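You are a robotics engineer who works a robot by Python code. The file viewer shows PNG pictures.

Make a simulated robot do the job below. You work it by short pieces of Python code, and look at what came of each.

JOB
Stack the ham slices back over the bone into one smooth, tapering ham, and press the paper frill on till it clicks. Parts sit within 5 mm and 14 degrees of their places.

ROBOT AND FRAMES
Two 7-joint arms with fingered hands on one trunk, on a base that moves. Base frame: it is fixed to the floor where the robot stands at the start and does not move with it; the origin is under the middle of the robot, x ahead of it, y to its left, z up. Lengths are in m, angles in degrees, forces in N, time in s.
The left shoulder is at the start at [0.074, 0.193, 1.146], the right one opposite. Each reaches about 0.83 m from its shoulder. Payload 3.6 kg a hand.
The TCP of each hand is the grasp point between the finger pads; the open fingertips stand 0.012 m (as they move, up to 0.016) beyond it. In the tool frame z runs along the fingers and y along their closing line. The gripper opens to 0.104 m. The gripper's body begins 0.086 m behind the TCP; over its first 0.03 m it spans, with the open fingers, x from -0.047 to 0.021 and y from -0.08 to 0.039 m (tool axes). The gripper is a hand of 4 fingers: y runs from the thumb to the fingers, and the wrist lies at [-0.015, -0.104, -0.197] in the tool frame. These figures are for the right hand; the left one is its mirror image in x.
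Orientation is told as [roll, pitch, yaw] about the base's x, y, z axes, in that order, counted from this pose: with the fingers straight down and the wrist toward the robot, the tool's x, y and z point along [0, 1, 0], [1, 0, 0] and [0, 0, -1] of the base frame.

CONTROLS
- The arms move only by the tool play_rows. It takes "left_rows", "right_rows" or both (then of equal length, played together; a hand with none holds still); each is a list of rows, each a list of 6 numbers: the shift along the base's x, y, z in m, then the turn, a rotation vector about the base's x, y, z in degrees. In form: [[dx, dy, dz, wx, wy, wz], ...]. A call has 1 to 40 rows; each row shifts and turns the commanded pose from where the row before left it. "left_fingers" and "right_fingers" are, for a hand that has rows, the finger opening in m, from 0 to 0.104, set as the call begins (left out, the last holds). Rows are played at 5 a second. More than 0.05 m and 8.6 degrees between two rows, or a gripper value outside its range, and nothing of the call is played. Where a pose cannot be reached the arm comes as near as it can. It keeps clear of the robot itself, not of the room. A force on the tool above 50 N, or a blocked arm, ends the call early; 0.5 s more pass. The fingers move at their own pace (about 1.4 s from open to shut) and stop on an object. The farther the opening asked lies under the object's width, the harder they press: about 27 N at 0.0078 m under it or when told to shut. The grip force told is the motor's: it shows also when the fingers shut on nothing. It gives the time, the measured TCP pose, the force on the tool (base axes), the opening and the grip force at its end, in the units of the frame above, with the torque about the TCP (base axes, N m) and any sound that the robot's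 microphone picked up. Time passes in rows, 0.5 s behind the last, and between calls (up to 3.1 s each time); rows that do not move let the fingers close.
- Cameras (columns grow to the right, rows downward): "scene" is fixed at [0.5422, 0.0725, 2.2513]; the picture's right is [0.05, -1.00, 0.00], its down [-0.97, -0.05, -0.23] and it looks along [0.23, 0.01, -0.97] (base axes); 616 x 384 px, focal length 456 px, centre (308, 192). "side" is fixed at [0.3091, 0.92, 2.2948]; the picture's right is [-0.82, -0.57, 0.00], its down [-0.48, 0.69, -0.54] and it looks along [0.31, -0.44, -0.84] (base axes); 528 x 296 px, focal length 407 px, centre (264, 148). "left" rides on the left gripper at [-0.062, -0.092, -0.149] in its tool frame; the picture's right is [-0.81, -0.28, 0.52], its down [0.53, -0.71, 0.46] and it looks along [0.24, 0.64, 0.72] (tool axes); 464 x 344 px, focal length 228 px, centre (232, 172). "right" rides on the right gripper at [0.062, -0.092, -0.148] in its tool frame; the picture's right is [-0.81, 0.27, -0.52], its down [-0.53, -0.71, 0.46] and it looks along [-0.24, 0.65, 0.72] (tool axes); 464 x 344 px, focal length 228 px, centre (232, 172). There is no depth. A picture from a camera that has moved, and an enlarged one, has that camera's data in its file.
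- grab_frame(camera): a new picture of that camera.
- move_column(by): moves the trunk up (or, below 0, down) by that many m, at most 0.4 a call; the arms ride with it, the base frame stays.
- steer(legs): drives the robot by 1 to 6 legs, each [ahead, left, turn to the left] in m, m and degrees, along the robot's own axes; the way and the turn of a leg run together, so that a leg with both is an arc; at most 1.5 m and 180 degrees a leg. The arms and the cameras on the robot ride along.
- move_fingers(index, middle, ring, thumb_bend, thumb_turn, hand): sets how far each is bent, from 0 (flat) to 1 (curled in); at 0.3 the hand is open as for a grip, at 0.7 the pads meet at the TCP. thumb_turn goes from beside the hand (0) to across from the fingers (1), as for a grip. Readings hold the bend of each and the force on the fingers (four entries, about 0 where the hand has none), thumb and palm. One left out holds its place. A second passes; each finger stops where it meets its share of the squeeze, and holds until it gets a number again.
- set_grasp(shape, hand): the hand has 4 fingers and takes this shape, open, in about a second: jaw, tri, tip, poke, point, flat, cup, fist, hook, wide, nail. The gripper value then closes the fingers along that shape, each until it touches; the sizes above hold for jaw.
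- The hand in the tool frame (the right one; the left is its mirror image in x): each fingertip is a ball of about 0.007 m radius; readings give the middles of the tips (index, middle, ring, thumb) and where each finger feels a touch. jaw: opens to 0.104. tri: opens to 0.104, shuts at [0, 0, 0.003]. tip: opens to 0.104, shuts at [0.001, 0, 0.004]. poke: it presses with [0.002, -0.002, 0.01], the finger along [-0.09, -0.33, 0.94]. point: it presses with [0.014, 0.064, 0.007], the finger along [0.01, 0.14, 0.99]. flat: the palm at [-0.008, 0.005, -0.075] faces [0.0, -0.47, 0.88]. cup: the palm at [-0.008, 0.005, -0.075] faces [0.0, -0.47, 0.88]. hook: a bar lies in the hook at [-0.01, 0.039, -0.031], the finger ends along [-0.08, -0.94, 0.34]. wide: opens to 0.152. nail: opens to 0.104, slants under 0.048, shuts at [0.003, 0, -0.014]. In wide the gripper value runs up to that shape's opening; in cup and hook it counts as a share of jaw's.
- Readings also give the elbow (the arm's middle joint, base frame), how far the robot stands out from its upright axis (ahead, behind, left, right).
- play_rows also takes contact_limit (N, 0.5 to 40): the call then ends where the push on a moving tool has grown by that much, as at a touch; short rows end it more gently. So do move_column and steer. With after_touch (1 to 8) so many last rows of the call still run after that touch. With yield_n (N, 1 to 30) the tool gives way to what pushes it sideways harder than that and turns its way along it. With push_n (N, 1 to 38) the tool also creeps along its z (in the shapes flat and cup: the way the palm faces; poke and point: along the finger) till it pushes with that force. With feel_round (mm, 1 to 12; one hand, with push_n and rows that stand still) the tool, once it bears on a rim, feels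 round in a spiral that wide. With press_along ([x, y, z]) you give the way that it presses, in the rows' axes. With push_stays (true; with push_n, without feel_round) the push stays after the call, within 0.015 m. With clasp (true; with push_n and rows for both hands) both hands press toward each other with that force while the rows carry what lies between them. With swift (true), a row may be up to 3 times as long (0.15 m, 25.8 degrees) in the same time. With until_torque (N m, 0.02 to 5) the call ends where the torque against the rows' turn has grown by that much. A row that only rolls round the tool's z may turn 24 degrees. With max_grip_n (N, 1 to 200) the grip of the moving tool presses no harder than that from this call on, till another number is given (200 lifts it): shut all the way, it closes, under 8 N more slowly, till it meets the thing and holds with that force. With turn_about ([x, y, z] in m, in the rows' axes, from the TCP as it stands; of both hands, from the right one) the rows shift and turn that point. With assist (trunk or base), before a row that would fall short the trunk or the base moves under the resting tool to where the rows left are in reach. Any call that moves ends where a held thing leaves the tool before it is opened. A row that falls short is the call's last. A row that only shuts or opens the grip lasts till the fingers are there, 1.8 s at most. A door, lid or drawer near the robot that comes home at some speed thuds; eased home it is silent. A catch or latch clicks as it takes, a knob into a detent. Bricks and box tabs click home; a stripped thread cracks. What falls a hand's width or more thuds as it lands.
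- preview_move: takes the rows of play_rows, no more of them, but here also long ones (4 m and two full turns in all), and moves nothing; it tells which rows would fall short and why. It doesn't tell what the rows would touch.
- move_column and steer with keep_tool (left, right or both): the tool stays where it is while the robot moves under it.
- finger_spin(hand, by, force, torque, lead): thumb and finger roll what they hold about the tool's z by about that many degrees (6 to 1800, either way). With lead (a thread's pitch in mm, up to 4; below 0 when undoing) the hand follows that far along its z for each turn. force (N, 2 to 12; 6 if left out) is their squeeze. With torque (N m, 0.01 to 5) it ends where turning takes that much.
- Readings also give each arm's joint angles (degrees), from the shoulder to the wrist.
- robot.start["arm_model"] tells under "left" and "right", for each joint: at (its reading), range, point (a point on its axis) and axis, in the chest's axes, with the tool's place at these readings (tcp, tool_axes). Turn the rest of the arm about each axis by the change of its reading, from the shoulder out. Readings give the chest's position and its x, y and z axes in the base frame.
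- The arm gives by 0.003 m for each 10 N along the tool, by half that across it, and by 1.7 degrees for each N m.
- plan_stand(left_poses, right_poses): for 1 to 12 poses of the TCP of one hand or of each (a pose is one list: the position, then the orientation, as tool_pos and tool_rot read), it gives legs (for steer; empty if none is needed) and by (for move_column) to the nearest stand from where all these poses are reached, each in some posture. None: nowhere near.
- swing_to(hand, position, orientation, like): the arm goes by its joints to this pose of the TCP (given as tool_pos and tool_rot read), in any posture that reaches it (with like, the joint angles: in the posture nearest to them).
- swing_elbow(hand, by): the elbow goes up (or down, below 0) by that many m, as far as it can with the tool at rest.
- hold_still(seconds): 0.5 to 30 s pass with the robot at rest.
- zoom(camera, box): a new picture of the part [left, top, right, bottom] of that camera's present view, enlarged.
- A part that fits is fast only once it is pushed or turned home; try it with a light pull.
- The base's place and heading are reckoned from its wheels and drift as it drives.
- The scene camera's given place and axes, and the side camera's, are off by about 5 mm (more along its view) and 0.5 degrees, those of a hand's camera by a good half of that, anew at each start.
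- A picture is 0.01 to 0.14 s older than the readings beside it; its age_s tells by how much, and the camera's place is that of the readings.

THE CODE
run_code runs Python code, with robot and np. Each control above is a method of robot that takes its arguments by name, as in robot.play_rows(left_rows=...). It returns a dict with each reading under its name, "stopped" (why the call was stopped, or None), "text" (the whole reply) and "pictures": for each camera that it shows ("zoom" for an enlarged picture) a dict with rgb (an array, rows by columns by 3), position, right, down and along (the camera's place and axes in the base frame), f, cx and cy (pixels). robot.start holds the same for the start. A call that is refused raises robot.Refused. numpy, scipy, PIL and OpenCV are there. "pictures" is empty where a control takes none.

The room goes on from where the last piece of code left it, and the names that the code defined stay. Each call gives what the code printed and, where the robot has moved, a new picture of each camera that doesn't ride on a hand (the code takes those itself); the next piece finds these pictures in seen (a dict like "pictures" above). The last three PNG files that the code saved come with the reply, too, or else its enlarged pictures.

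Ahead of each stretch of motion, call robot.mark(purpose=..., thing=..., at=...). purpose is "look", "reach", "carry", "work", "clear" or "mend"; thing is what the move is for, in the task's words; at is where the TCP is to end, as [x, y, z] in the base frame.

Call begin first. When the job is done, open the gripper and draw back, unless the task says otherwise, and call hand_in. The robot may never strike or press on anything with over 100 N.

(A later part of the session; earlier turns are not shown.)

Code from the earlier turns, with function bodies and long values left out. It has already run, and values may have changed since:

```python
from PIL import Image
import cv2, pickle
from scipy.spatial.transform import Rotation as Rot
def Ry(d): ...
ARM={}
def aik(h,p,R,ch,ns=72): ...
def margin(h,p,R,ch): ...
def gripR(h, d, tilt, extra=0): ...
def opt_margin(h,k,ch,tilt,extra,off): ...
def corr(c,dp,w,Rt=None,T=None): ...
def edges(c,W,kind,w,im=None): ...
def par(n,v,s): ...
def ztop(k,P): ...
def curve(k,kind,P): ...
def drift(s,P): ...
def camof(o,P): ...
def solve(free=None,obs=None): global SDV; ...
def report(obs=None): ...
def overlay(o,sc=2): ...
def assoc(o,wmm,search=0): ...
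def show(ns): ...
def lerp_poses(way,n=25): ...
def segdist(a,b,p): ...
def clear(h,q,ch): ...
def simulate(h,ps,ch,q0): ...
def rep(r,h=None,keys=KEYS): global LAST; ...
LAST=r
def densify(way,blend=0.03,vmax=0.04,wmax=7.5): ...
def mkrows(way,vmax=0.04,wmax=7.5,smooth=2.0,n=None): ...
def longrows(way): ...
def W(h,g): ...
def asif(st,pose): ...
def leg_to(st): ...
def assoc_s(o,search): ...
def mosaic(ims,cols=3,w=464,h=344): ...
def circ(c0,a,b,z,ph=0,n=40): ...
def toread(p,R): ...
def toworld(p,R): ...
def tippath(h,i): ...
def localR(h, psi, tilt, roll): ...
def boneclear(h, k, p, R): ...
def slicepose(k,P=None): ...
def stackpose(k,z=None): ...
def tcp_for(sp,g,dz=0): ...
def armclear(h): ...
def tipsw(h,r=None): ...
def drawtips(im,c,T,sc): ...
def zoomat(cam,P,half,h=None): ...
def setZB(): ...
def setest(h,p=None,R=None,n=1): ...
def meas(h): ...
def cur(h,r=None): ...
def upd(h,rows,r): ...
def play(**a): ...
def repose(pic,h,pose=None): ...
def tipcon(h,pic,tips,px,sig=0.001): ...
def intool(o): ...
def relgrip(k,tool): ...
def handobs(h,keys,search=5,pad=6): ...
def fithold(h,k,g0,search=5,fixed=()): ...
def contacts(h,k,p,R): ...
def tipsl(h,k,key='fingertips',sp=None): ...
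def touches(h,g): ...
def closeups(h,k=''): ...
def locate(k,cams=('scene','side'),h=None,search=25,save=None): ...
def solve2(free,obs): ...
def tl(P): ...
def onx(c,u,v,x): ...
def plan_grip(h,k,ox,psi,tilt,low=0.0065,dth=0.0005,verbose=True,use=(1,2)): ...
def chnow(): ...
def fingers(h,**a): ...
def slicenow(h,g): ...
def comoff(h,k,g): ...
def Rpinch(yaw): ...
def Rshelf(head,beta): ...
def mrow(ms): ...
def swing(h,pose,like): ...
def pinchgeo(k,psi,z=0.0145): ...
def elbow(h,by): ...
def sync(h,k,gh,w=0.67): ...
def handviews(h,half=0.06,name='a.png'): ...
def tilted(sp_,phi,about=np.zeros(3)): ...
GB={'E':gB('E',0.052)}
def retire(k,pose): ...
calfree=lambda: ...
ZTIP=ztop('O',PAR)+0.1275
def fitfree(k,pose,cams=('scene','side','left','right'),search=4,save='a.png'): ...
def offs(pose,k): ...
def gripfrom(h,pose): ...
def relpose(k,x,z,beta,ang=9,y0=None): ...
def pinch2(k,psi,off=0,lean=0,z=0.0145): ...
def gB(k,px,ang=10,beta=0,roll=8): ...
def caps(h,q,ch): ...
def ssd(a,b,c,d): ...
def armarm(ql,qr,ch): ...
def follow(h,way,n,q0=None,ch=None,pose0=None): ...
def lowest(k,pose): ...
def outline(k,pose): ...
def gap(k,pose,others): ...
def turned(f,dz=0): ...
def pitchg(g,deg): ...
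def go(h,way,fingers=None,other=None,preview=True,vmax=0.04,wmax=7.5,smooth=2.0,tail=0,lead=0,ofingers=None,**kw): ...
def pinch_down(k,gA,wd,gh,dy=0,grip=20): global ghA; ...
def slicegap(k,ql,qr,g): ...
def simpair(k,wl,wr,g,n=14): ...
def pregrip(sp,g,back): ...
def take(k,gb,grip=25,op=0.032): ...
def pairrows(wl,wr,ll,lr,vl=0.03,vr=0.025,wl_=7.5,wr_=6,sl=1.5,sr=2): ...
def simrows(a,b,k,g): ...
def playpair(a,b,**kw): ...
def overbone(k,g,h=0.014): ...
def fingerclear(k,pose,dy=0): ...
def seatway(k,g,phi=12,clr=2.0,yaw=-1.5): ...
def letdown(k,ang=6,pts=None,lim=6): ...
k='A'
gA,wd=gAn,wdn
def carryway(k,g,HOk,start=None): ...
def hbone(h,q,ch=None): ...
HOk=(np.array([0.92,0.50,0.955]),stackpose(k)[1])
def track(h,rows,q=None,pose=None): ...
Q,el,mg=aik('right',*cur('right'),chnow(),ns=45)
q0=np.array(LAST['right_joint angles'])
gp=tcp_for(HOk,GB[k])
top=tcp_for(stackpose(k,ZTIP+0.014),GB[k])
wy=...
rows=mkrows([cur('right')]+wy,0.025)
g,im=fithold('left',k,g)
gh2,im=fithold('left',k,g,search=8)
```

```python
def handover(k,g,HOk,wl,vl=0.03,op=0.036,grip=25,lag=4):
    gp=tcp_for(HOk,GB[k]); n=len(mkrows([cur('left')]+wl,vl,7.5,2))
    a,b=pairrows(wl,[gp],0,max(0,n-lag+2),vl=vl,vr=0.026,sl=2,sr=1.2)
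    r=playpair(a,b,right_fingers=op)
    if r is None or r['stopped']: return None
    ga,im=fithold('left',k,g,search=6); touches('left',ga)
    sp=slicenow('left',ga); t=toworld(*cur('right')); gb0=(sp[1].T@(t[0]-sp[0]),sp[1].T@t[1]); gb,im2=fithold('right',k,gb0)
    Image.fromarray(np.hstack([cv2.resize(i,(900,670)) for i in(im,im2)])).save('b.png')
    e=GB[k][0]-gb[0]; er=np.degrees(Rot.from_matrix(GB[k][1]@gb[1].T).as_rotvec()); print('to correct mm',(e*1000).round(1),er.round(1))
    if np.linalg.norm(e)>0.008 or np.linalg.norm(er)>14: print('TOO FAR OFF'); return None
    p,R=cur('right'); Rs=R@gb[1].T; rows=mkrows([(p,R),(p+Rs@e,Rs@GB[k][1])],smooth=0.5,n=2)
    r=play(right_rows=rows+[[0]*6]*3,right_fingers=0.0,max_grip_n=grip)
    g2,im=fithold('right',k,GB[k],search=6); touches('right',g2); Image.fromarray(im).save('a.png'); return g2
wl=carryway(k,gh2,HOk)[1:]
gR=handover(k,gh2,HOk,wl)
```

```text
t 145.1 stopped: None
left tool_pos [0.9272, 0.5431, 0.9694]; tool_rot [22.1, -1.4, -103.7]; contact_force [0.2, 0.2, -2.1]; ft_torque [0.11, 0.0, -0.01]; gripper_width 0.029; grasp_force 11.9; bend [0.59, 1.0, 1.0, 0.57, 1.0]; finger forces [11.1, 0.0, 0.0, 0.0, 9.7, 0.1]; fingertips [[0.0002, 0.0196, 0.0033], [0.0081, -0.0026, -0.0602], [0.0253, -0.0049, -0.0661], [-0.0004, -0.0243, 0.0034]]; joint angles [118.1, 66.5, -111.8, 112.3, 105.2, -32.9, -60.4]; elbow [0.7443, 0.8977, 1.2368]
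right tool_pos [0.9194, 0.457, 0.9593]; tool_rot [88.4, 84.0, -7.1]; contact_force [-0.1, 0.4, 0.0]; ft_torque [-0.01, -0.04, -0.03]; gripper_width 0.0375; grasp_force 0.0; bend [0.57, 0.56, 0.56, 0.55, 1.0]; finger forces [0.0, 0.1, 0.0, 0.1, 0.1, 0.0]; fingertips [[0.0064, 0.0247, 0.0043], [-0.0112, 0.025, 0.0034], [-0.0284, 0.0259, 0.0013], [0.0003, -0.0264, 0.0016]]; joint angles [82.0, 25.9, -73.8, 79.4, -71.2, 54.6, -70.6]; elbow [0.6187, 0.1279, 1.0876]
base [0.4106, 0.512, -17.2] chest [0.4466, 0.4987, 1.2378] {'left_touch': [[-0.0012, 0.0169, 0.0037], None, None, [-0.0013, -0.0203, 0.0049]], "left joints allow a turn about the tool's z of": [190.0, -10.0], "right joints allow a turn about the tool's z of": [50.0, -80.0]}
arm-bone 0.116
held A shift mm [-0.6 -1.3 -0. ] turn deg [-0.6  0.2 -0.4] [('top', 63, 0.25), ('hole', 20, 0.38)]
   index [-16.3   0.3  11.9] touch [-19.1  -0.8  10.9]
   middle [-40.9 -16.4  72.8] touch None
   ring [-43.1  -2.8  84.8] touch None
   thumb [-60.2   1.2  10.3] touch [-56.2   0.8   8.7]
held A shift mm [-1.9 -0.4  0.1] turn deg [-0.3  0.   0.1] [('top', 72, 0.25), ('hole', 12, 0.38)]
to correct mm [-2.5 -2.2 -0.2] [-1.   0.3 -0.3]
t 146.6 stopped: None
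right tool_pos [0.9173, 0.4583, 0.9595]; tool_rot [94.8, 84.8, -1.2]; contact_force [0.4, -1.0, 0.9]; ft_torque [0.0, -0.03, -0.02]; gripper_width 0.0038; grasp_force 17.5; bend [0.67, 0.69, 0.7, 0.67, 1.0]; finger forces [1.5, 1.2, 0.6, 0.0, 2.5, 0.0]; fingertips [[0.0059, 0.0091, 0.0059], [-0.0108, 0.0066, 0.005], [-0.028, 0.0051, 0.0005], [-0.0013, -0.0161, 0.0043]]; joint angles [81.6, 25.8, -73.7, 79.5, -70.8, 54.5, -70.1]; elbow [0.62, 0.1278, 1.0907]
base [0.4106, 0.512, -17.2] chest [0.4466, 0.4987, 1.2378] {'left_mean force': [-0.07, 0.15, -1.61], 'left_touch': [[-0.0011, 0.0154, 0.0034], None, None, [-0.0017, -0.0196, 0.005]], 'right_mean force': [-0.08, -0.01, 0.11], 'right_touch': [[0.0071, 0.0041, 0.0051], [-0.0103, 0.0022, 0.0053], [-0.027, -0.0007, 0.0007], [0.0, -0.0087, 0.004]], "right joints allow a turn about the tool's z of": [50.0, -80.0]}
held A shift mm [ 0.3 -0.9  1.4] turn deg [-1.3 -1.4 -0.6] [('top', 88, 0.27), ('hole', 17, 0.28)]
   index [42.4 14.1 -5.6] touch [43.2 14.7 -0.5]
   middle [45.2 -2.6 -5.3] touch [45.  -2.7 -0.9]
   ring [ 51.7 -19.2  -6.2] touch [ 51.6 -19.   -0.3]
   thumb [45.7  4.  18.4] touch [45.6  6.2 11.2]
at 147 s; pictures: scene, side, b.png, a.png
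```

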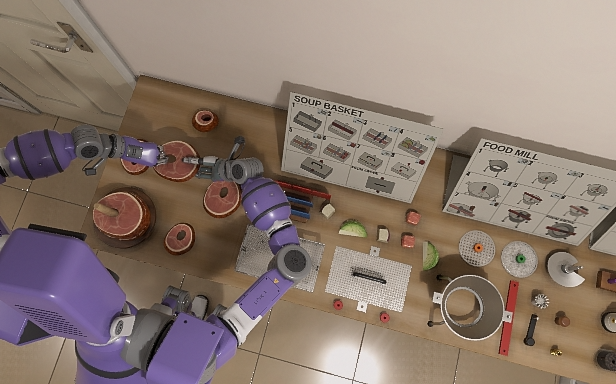

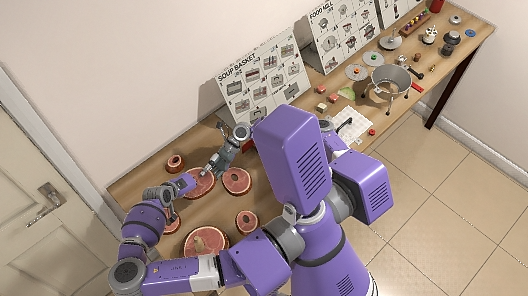

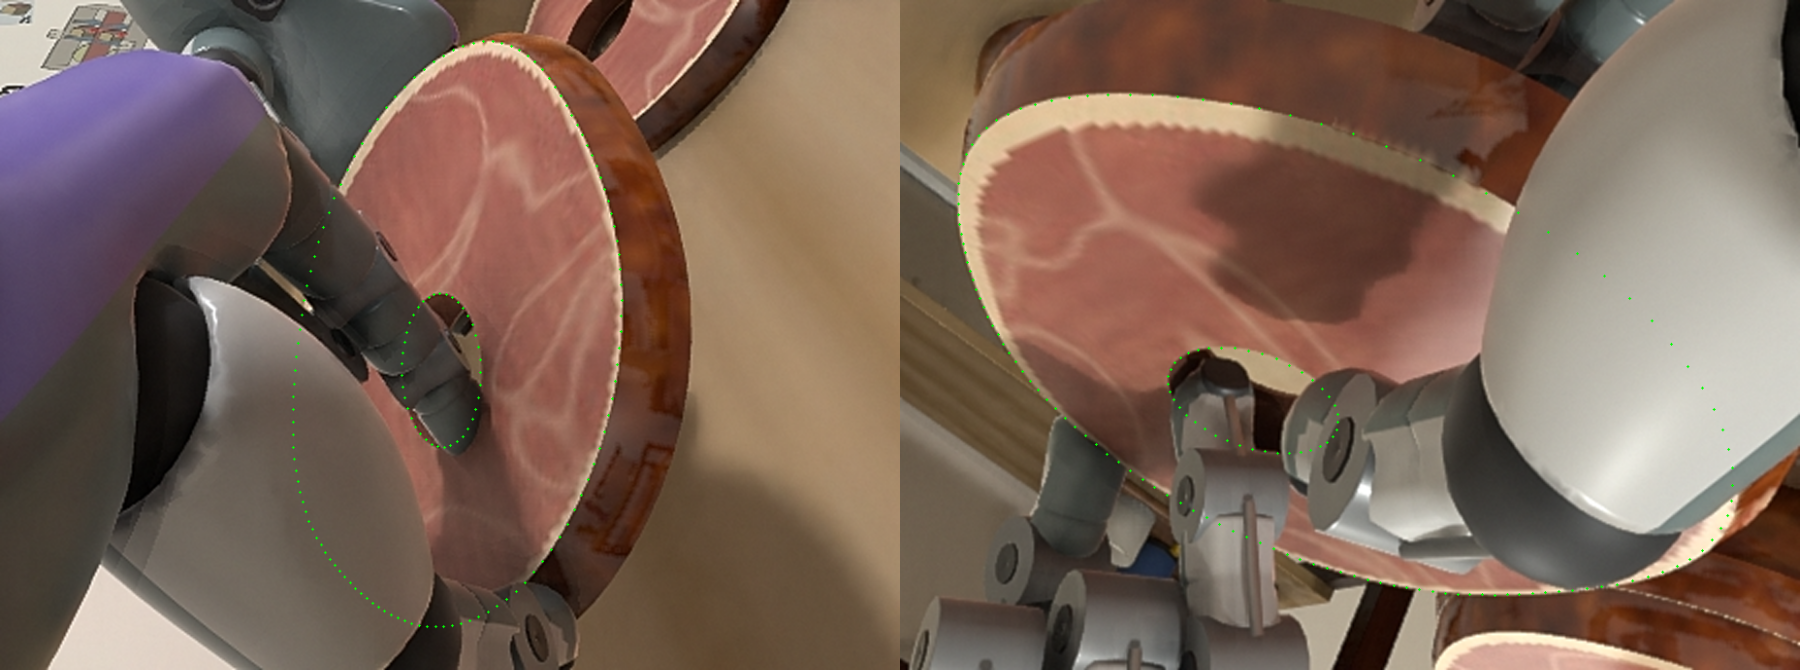

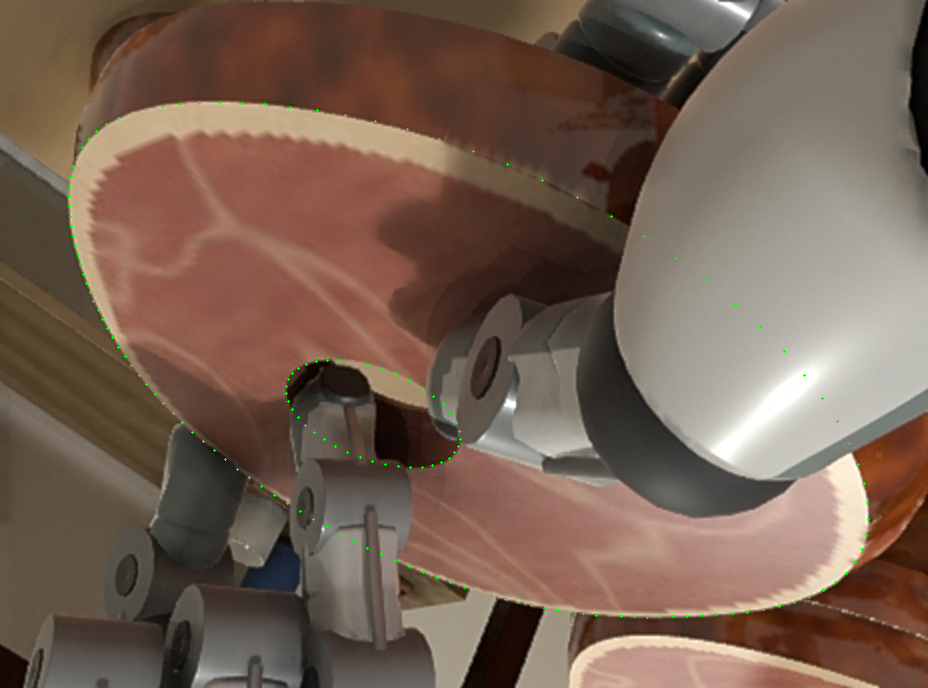

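```python
r=robot.hold_still(seconds=0.5); rep(r,'right')
gR,im=fithold('right',k,gR,search=6); touches('right',gR)
ch=chnow()
for psi in(0,):
    print([(ln,round(margin('left',*tcp_for(slicepose('F'),pinch2('F',psi,0,ln)[0]),ch))) for ln in(15,20,25,30,35,40,45)])
for psi,off in[(0,0),(5,5),(10,10),(10,20),(15,25)]:
    print(psi,off,pinch2('F',psi,off)[1:],[(ln,round(margin('left',*tcp_for(slicepose('F'),pinch2('F',psi,off,ln)[0]),ch))) for ln in(15,20,25,30,35)])
g_=pinch2('F',0,0,28)[0]; Q,el,mg=aik('left',*tcp_for(slicepose('F'),g_),ch,ns=45)
for q,e,m in zip(Q,el,mg):
    if q[1]<90 and q[2]<0: print(q.round(),e.round(2),round(m),hbone('left',q))
print(ARM['left']['rg'])
```

```text
t 147.1 stopped: None
right tool_pos [0.9167, 0.4595, 0.9592]; tool_rot [94.8, 84.8, -1.0]; contact_force [-1.1, 0.0, 0.6]; ft_torque [-0.01, -0.04, 0.09]; gripper_width 0.0037; grasp_force 25.0; bend [0.69, 0.7, 0.7, 0.66, 1.0]; finger forces [16.9, 6.3, 4.6, 0.1, 27.3, 0.0]; fingertips [[0.0112, 0.0079, 0.0026], [-0.0107, 0.0071, 0.0019], [-0.0279, 0.0048, 0.0009], [0.0018, -0.014, 0.0032]]; joint angles [81.6, 25.7, -73.7, 79.5, -70.8, 54.5, -70.1]; elbow [0.62, 0.1278, 1.0907]
base [0.4106, 0.512, -17.2] chest [0.4466, 0.4987, 1.2378] {'left_mean force': [0.37, -0.13, -1.6], 'left_touch': [[-0.0013, 0.0161, 0.0042], None, None, [-0.002, -0.0205, 0.0053]], 'right_mean force': [0.15, 0.17, -0.21], 'right_touch': [[0.0132, 0.0037, 0.0043], [-0.0094, 0.0018, 0.0039], [-0.027, 0.0006, 0.0008], [0.0019, -0.0095, 0.0027]]}
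held A shift mm [ 0.6  2.5 -0.2] turn deg [2.9 0.1 0.8] [('top', 91, 0.27), ('hole', 21, 0.28)]
   index [44.8 16.2 -4.4] touch [43.  17.7  0. ]
   middle [47.6 -5.5 -5.3] touch [45.7 -4.8  0.1]
   ring [ 50.4 -22.6  -4.5] touch [ 50.5 -22.1  -0.2]
   thumb [45.8  5.2 16.7] touch [46.2  5.6 12.2]
[(15, -1), (20, 11), (25, 14), (30, 15), (35, 15), (40, 13), (45, 11)]
0 0 (np.float64(0.03275), {'d': np.float64(0.1), 'rimoff': np.float64(-2.0), 'c': array([-11.,   0.])}) [(15, -1), (20, 11), (25, 14), (30, 15), (35, 15)]
5 5 (np.float64(0.033), {'d': np.float64(-1.9), 'rimoff': np.float64(-2.2), 'c': array([-11. ,  -0.4])}) [(15, 15), (20, 19), (25, 21), (30, 23), (35, 23)]
10 10 (np.float64(0.03325), {'d': np.float64(-3.7), 'rimoff': np.float64(-2.2), 'c': array([-10.8,  -0.8])}) [(15, 21), (20, 25), (25, 28), (30, 29), (35, 31)]
10 20 (np.float64(0.03325), {'d': np.float64(-3.1), 'rimoff': np.float64(-1.4), 'c': array([-10.6,  -1.4])}) [(15, 21), (20, 25), (25, 28), (30, 30), (35, 31)]
15 25 (np.float64(0.03375), {'d': np.float64(-4.5), 'rimoff': np.float64(-1.0), 'c': array([-10.1,  -2.1])}) [(15, 27), (20, 31), (25, 34), (30, 36), (35, 37)]
[  81.   -4.  -34.   32.   64. -115. -163.] [0.78 0.56 1.09] 0 (0.048, 'upper')
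[  82.   -3.  -41.   32.   72. -113. -162.] [0.78 0.56 1.1 ] 2 (0.047, 'upper')
[  84.   -1.  -49.   32.   80. -110. -161.] [0.78 0.57 1.1 ] 5 (0.047, 'upper')
[  86.    0.  -57.   32.   87. -108. -161.] [0.79 0.57 1.11] 7 (0.048, 'upper')
[  88.    1.  -65.   32.   95. -106. -161.] [0.79 0.57 1.11] 9 (0.051, 'upper')
[  90.    2.  -72.   32.  103. -103. -161.] [0.8  0.57 1.12] 11 (0.055, 'upper')
[  92.    2.  -80.   32.  110. -101. -162.] [0.8  0.58 1.13] 10 (0.059, 'upper')
[  94.    3.  -88.   32.  118.  -99. -163.] [0.8  0.58 1.13] 9 (0.065, 'upper')
[  96.    3.  -96.   32.  125.  -97. -164.] [0.8  0.57 1.14] 8 (0.071, 'upper')
[  98.    2. -104.   32.  133.  -95. -166.] [0.8  0.57 1.15] 6 (0.077, 'upper')
[ 100.    2. -111.   32.  140.  -94. -167.] [0.81 0.57 1.15] 5 (0.083, 'upper')
[ 102.    1. -119.   32.  148.  -92. -169.] [0.81 0.57 1.16] 3 (0.09, 'upper')
[ 104.   -0. -127.   32.  155.  -91. -171.] [0.81 0.56 1.17] 1 (0.096, 'upper')
[  81.   -4.  -34.   32. -116.  115.   17.] [0.78 0.56 1.09] 0 (0.048, 'upper')
[  82.   -3.  -41.   32. -108.  113.   18.] [0.78 0.56 1.1 ] 2 (0.047, 'upper')
[  84.   -1.  -49.   32. -100.  110.   19.] [0.78 0.57 1.1 ] 5 (0.047, 'upper')
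[ 86.   0. -57.  32. -93. 108.  19.] [0.79 0.57 1.11] 7 (0.048, 'upper')
[ 88.   1. -65.  32. -85. 106.  19.] [0.79 0.57 1.11] 9 (0.051, 'upper')
[ 90.   2. -72.  32. -77. 103.  19.] [0.8  0.57 1.12] 12 (0.055, 'upper')
[ 92.   2. -80.  32. -70. 101.  18.] [0.8  0.58 1.13] 14 (0.059, 'upper')
[ 94.   3. -88.  32. -62.  99.  17.] [0.8  0.58 1.13] 14 (0.065, 'upper')
[ 96.   3. -96.  32. -55.  97.  16.] [0.8  0.57 1.14] 14 (0.071, 'upper')
[  98.    2. -104.   32.  -47.   95.   14.] [0.8  0.57 1.15] 14 (0.077, 'upper')
[ 100.    2. -111.   32.  -40.   94.   13.] [0.81 0.57 1.15] 14 (0.083, 'upper')
[ 102.    1. -119.   32.  -32.   92.   11.] [0.81 0.57 1.16] 14 (0.09, 'upper')
[ 104.   -0. -127.   32.  -25.   91.    9.] [0.81 0.56 1.17] 14 (0.096, 'upper')
[ 105.   -2. -134.   32.  -17.   90.    7.] [0.81 0.56 1.17] 13 (0.102, 'upper')
[ 107.   -3. -142.   32.   -9.   90.    4.] [0.8  0.55 1.18] 5 (0.108, 'upper')
[[ -66.  170.]
 [ -23.  147.]
 [-147.  147.]
 [   2.  144.]
 [-164.  164.]
 [-115.  115.]
 [-172.  172.]]
at 147 s; pictures: scene, side, 525_zoom.png
```

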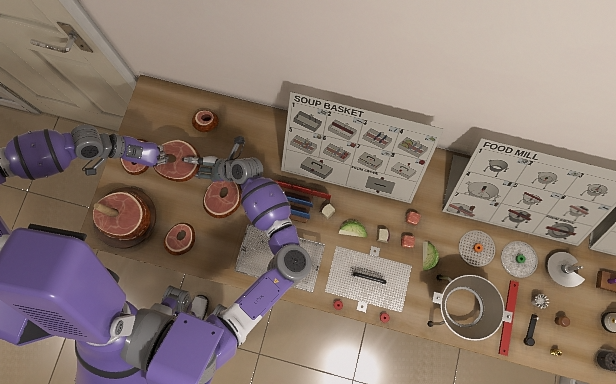

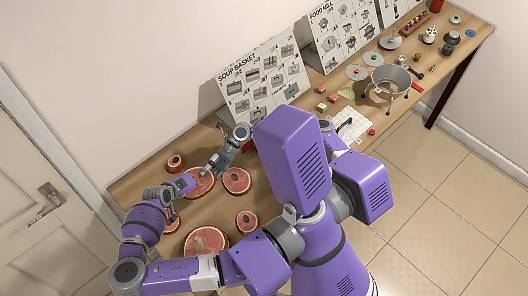

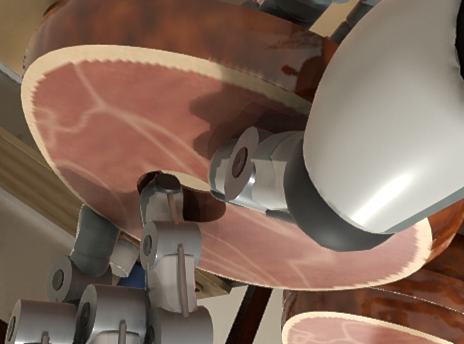

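```python
p0,R0_=cur('left')
LW=(np.array([1.03,0.56,1.02]),Rpinch(-118)@Ry(24))
wl=[(p0+[-0.002,0.002,0.035],R0_),(p0+[0.06,0.03,0.045],R0_),LW]
wr=overbone(k,gR); a,b=pairrows(wl,wr,2,6); simrows(a,b,k,gR)
```

```text
[ 120.   66. -114.  113.  105.  -32.  -60.] 31 [ 82.  26. -74.  80. -71.  54. -70.] 49 arms 0.028 Lbone 0.115 L-slice (-0.013, 'fing') rim-bone 0.176 z -0.076
[ 120.   66. -114.  113.  105.  -32.  -60.] 31 [ 82.  26. -74.  80. -71.  54. -70.] 49 arms 0.028 Lbone 0.115 L-slice (-0.013, 'fing') rim-bone 0.176 z -0.076
[ 120.   67. -112.  113.  105.  -34.  -59.] 31 [ 82.  26. -74.  80. -71.  54. -70.] 49 arms 0.03 Lbone 0.122 L-slice (-0.003, 'fing') rim-bone 0.176 z -0.076
[ 124.   68. -112.  113.  108.  -37.  -60.] 31 [ 82.  26. -74.  80. -71.  54. -70.] 49 arms 0.04 Lbone 0.14 L-slice (0.019, 'fing') rim-bone 0.176 z -0.076
[ 123.   67. -110.  108.  113.  -40.  -66.] 36 [ 82.  26. -74.  80. -71.  54. -70.] 49 arms 0.059 Lbone 0.157 L-slice (0.027, 'fing') rim-bone 0.176 z -0.076
[ 123.   66. -110.  101.  120.  -42.  -74.] 37 [ 82.  26. -74.  80. -71.  54. -70.] 49 arms 0.08 Lbone 0.173 L-slice (0.039, 'fing') rim-bone 0.176 z -0.076
[ 121.   62. -108.   92.  127.  -47.  -85.] 37 [ 82.  26. -74.  81. -71.  54. -69.] 49 arms 0.093 Lbone 0.187 L-slice (0.047, 'fing') rim-bone 0.174 z -0.07
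[ 120.   57. -106.   83.  133.  -54.  -97.] 31 [ 84.  27. -74.  83. -71.  54. -66.] 50 arms 0.098 Lbone 0.19 L-slice (0.048, 'fing') rim-bone 0.171 z -0.055
[ 118.   55. -104.   79.  134.  -57. -100.] 30 [ 86.  28. -74.  87. -71.  55. -62.] 51 arms 0.095 Lbone 0.186 L-slice (0.044, 'fing') rim-bone 0.166 z -0.032
[ 118.   55. -104.   79.  134.  -57. -100.] 30 [ 88.  29. -74.  90. -71.  55. -59.] 52 arms 0.09 Lbone 0.186 L-slice (0.038, 'fing') rim-bone 0.159 z -0.011
[ 118.   55. -104.   79.  134.  -57. -100.] 30 [ 89.  30. -75.  94. -72.  53. -55.] 50 arms 0.09 Lbone 0.186 L-slice (0.037, 'fing') rim-bone 0.144 z 0.003
[ 118.   55. -104.   79.  134.  -57. -100.] 30 [ 89.  30. -75.  99. -75.  52. -50.] 45 arms 0.094 Lbone 0.186 L-slice (0.043, 'fing') rim-bone 0.124 z 0.009
[ 118.   55. -104.   79.  134.  -57. -100.] 30 [ 89.  30. -75. 103. -79.  50. -44.] 41 arms 0.103 Lbone 0.186 L-slice (0.052, 'fing') rim-bone 0.1 z 0.015
[ 118.   55. -104.   79.  134.  -57. -100.] 30 [ 88.  30. -76. 107. -83.  49. -39.] 37 arms 0.113 Lbone 0.186 L-slice (0.064, 'fing') rim-bone 0.077 z 0.02
[ 118.   55. -104.   79.  134.  -57. -100.] 30 [ 88.  29. -77. 111. -87.  48. -33.] 33 arms 0.125 Lbone 0.186 L-slice (0.08, 'fing') rim-bone 0.054 z 0.023
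[ 118.   55. -104.   79.  134.  -57. -100.] 30 [ 88.  28. -77. 114. -92.  47. -27.] 30 arms 0.139 Lbone 0.186 L-slice (0.097, 'fing') rim-bone 0.031 z 0.023
[ 118.   55. -104.   79.  134.  -57. -100.] 30 [ 87.  27. -79. 118. -97.  46. -21.] 26 arms 0.155 Lbone 0.186 L-slice (0.116, 'fing') rim-bone 0.008 z 0.022
[ 118.   55. -104.   79.  134.  -57. -100.] 30 [  87.   26.  -80.  121. -103.   46.  -15.] 23 arms 0.17 Lbone 0.186 L-slice (0.126, 'cam') rim-bone 0.016 z 0.021
[ 118.   55. -104.   79.  134.  -57. -100.] 30 [  87.   24.  -82.  123. -108.   46.   -8.] 21 arms 0.167 Lbone 0.186 L-slice (0.136, 'cam') rim-bone 0.038 z 0.018
[ 118.   55. -104.   79.  134.  -57. -100.] 30 [  86.   22.  -82.  124. -112.   46.   -5.] 20 arms 0.158 Lbone 0.186 L-slice (0.138, 'upper') rim-bone 0.053 z 0.016
[ 118.   55. -104.   79.  134.  -57. -100.] 30 [  86.   21.  -83.  125. -114.   46.   -3.] 19 arms 0.155 Lbone 0.186 L-slice (0.138, 'upper') rim-bone 0.056 z 0.014
at 147 s; pictures: none, as the robot has not moved
```

```python
LW=(np.array([1.04,0.57,1.02]),Rpinch(-118)@Ry(24)); wl[-1]=LW
a,b=pairrows(wl,wr,2,6)
robot.mark(purpose='carry',thing='ham slice A (third)',at=[float(x) for x in wr[-1][0]])
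r=playpair(a,b,left_fingers=0.048)
if r:
    g2,im=fithold('right',k,gR,search=8); pf=fitfree(k,slicenow('right',g2)); print(offs(pf,k))
    gR=gripfrom('right',pf); way,h=seatway(k,gR,clr=4.0); print(h,[fingerclear(k,w) for w in way])
```

```text
t 152.5 stopped: None
left tool_pos [1.0401, 0.5689, 1.0188]; tool_rot [24.0, -0.2, -117.9]; contact_force [0.1, 0.2, 0.3]; ft_torque [0.01, -0.01, 0.01]; gripper_width 0.049; grasp_force 0.0; bend [0.51, 0.93, 0.95, 0.51, 1.0]; finger forces [0.0, 0.0, 0.0, 0.0, 0.0, 0.1]; fingertips [[0.0004, 0.0317, 0.004], [0.0089, -0.0028, -0.0467], [0.0246, -0.0073, -0.0558], [-0.0002, -0.0323, 0.0033]]; joint angles [116.9, 54.6, -101.6, 75.4, 133.5, -59.6, -101.8]; elbow [0.7883, 0.8465, 1.2387]
right tool_pos [0.7504, 0.6218, 1.047]; tool_rot [108.4, 85.3, 12.9]; contact_force [0.1, 0.2, -1.1]; ft_torque [-0.03, 0.0, -0.02]; gripper_width 0.003; grasp_force 24.7; bend [0.7, 0.69, 0.7, 0.67, 1.0]; finger forces [14.6, 9.2, 3.9, 0.0, 26.0, 0.1]; fingertips [[0.0092, 0.008, 0.0039], [-0.0108, 0.0077, 0.004], [-0.0279, 0.0069, 0.0011], [0.0003, -0.0133, 0.0028]]; joint angles [88.8, 21.5, -85.0, 124.4, -112.5, 44.4, -2.9]; elbow [0.647, 0.1436, 1.1077]
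base [0.4106, 0.512, -17.2] chest [0.4462, 0.499, 1.236] {'right_touch': [[0.008, 0.004, 0.0041], [-0.0107, 0.003, 0.0041], [-0.0277, 0.0021, 0.0012], [-0.0013, -0.0078, 0.0029]], "left joints allow a turn about the tool's z of": [110.0, -50.0], "right joints allow a turn about the tool's z of": [280.0, -40.0]}
arm-bone 0.181
held A shift mm [-0.1  0.3 -2.2] turn deg [ 2.2 -1.6 -2.9] [('top', 89, 0.26), ('hole', 35, 0.23)]
free A shift [-0.8  0.3 -0.4] [0.  0.2 0.6] [('scene', 'top', 110, 0.16), ('scene', 'hole', 39, 0.2), ('side', 'top', 76, 0.15), ('side', 'hole', 39, 0.16), ('right', 'top', 86, 0.21), ('right', 'hole', 33, 0.22)]
('off bone mm', array([ -0.3,  -0.3, 115. ]), 'rot', array([ 2.2, -1.3, -2.3]))
0.0315 [np.float64(63.6), np.float64(22.6), np.float64(8.6), np.float64(4.0)]
at 153 s; pictures: scene, side, a.png
```

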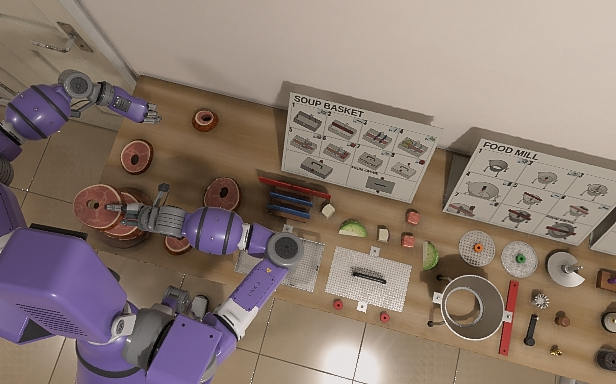

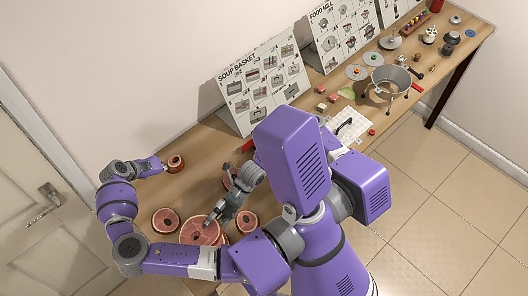

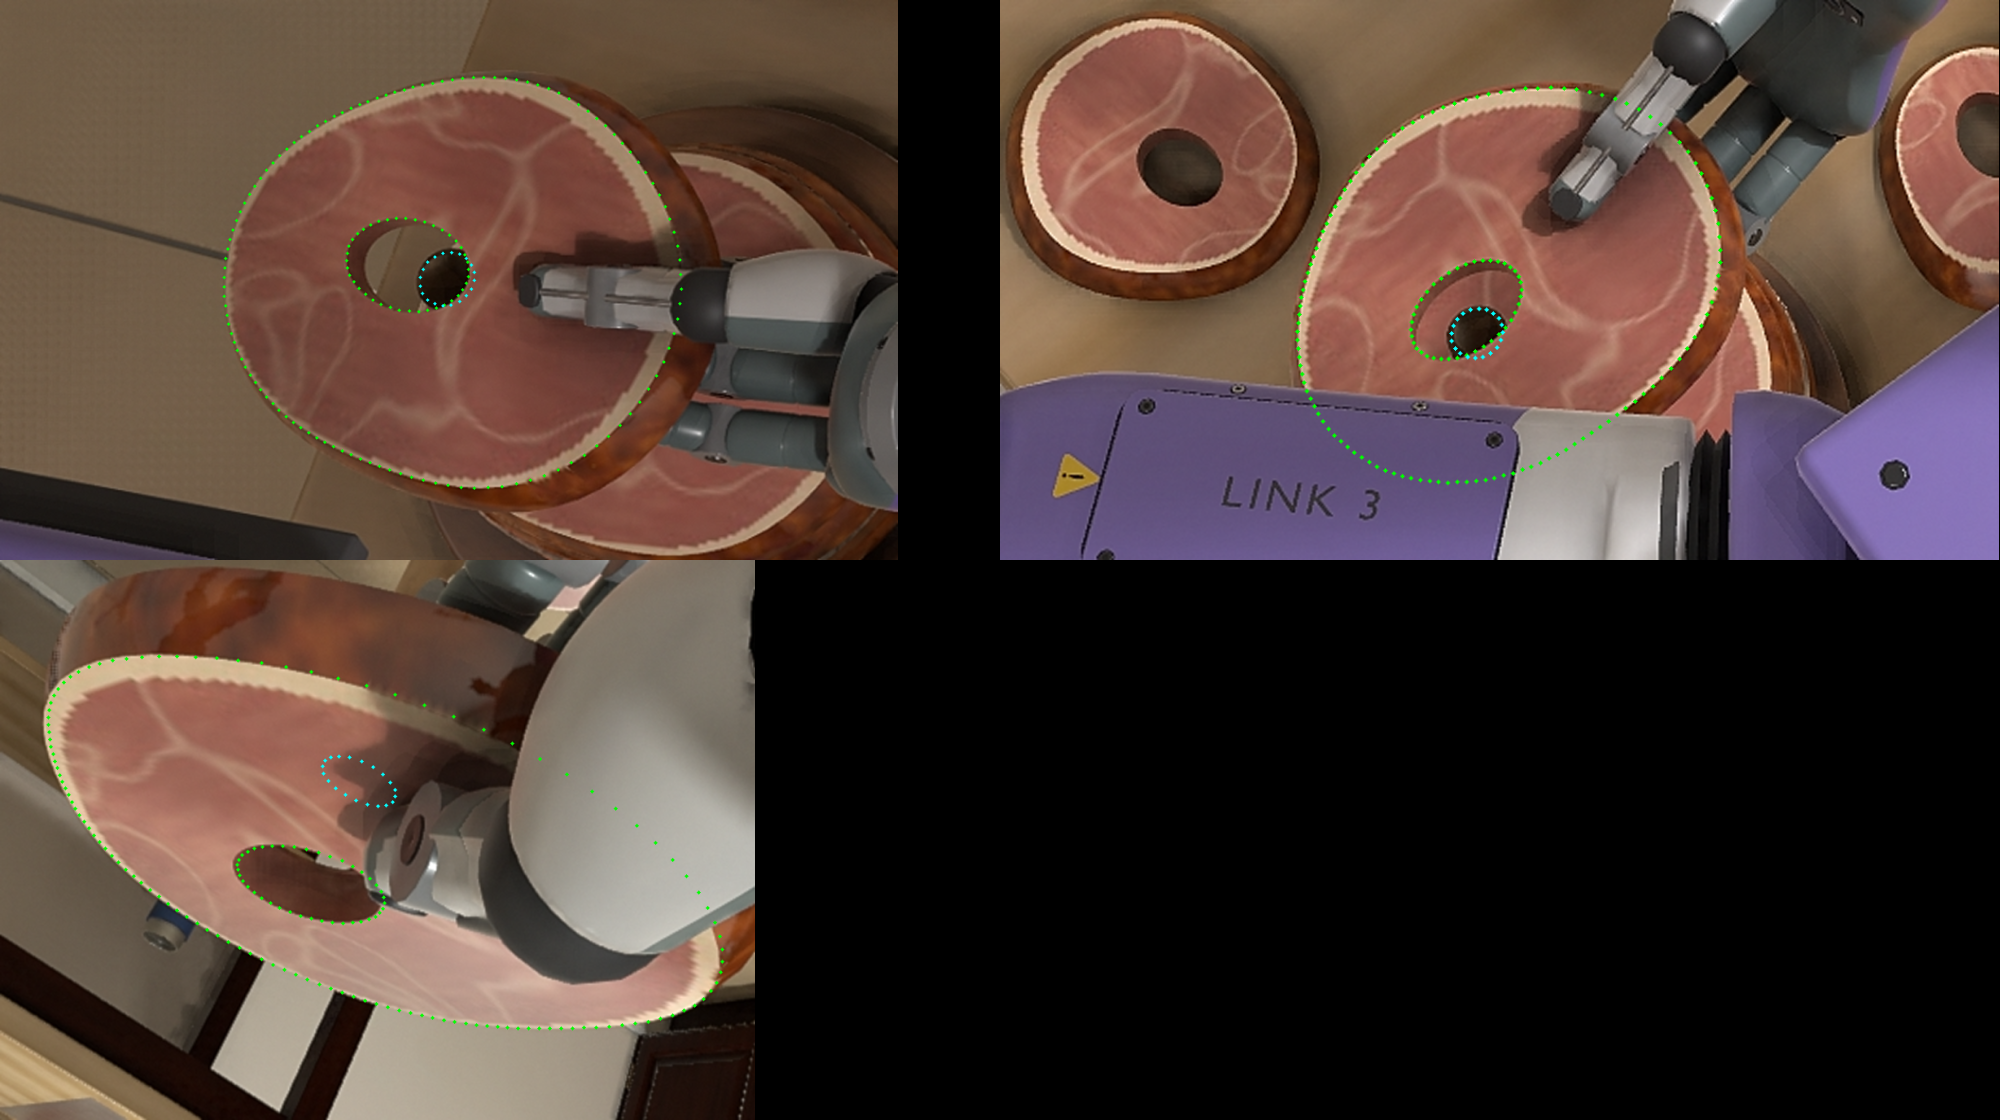

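```python
def threadit(k,g,way,**kw):
    robot.mark(purpose='carry',thing='ham slice '+k,at=[float(x) for x in way[-1][0]])
    r=go('right',way,vmax=0.0055,wmax=2.5,smooth=0.7,contact_limit=2.5)
    if r is None: return None
    pf=fitfree(k,slicenow('right',g),cams=('scene','side','right'),save='b.png'); print(offs(pf,k),fingerclear(k,cur('right')))
    if np.linalg.norm(cur('right')[0]-way[-1][0])>0.006: print('STOPPED EARLY'); return None
    return letdown(k,**kw)
pf=threadit(k,gR,way)
```

```text
t 156.1 stopped: None
right tool_pos [0.751, 0.6213, 0.971]; tool_rot [5.8, 81.0, -89.0]; contact_force [0.2, -0.1, -0.9]; ft_torque [-0.06, -0.03, 0.01]; gripper_width 0.0038; grasp_force 25.2; bend [0.68, 0.7, 0.71, 0.66, 1.0]; finger forces [16.0, 9.3, 1.5, 0.0, 24.4, 0.0]; fingertips [[0.003, 0.0082, 0.0039], [-0.0096, 0.0068, 0.0034], [-0.027, 0.005, -0.0001], [-0.0005, -0.0123, 0.0029]]; joint angles [87.9, 17.8, -91.1, 117.5, -112.6, 49.1, -4.2]; elbow [0.6529, 0.1615, 1.1026]
base [0.4106, 0.512, -17.2] chest [0.4461, 0.4992, 1.2365] {'right_touch': [[0.0035, 0.0052, 0.0038], [-0.0091, 0.0034, 0.0041], [-0.0265, -0.0001, 0.0003], [-0.0006, -0.0071, 0.003]], "right joints allow a turn about the tool's z of": [320.0, -40.0]}
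15 rows; reading off target mm [ 0.6 -0.2 -1.5] deg [-0.16 -0.07 -0.06] arm-bone 0.162
free A shift [-1.5  0.   0.8] [-9.3  1.3 -0.6] [('scene', 'top', 96, 0.23), ('scene', 'hole', 26, 0.51), ('side', 'top', 56, 0.31), ('side', 'hole', 9, 0.34), ('right', 'top', 79, 0.17), ('right', 'hole', 23, 0.43)]
('off bone mm', array([ 1.5, -1.4, 32.2]), 'rot', array([ -9.3, -10.5,  -3.1])) 3.8
gaps [np.float64(7.4), np.float64(5.8), np.float64(5.2), np.float64(4.8), np.float64(8.8), np.float64(29.0)]
t 157.2 stopped: None
right tool_pos [0.7507, 0.6215, 0.9715]; tool_rot [5.8, 81.1, -88.9]; contact_force [-1.0, -0.5, -0.7]; ft_torque [0.01, -0.01, 0.04]; gripper_width 0.0256; grasp_force 0.6; bend [0.68, 0.69, 0.71, 0.58, 1.0]; finger forces [0.1, 0.9, 0.2, 0.0, 0.1, 0.0]; fingertips [[0.0032, 0.0101, 0.0042], [-0.0094, 0.0079, 0.0052], [-0.027, 0.005, -0.0001], [-0.0025, -0.0302, 0.0026]]; joint angles [87.9, 17.8, -91.1, 117.6, -112.5, 49.0, -4.2]; elbow [0.6542, 0.1634, 1.1036]
base [0.4106, 0.512, -17.2] chest [0.446, 0.4991, 1.2365] {'left_mean force': [-0.06, -0.05, 0.02], 'right_mean force': [0.12, 0.27, -1.34], 'right_touch': [None, [-0.0078, 0.004, 0.0053], None, None]}
t 161.0 stopped: None
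right tool_pos [0.7432, 0.5482, 0.9518]; tool_rot [0.8, 65.1, -94.8]; contact_force [-0.8, -0.2, -0.6]; ft_torque [-0.01, -0.02, 0.02]; gripper_width 0.0258; grasp_force 0.0; bend [0.68, 0.7, 0.71, 0.58, 1.0]; finger forces [0.0, 0.0, 0.0, 0.0, 0.0, 0.0]; fingertips [[0.0032, 0.0101, 0.0042], [-0.0098, 0.0073, 0.004], [-0.027, 0.005, -0.0001], [-0.0012, -0.0312, 0.0029]]; joint angles [95.4, 23.1, -93.9, 122.5, -108.2, 61.5, -1.7]; elbow [0.6495, 0.1352, 1.1416]
base [0.4106, 0.512, -17.2] chest [0.4458, 0.4979, 1.2369] {"right joints allow a turn about the tool's z of": [360.0, -50.0]}
13 rows; reading off target mm [-0.4 -0.4  0.7] deg [ 0.07 -0.34 -0.16] arm-bone 0.199
free A shift [-0.2 -0.3  0.2] [-0.1  0.1 -1.3] [('scene', 'top', 110, 0.21), ('scene', 'hole', 24, 0.22), ('side', 'top', 52, 0.15), ('right', 'top', 97, 0.1), ('right', 'hole', 26, 0.15)]
('off bone mm', array([ 0.4, -0.1,  0.2]), 'rot', array([-0.1,  0.1, -1.3]))
at 161 s; pictures: scene, side, b.png, a.png
```

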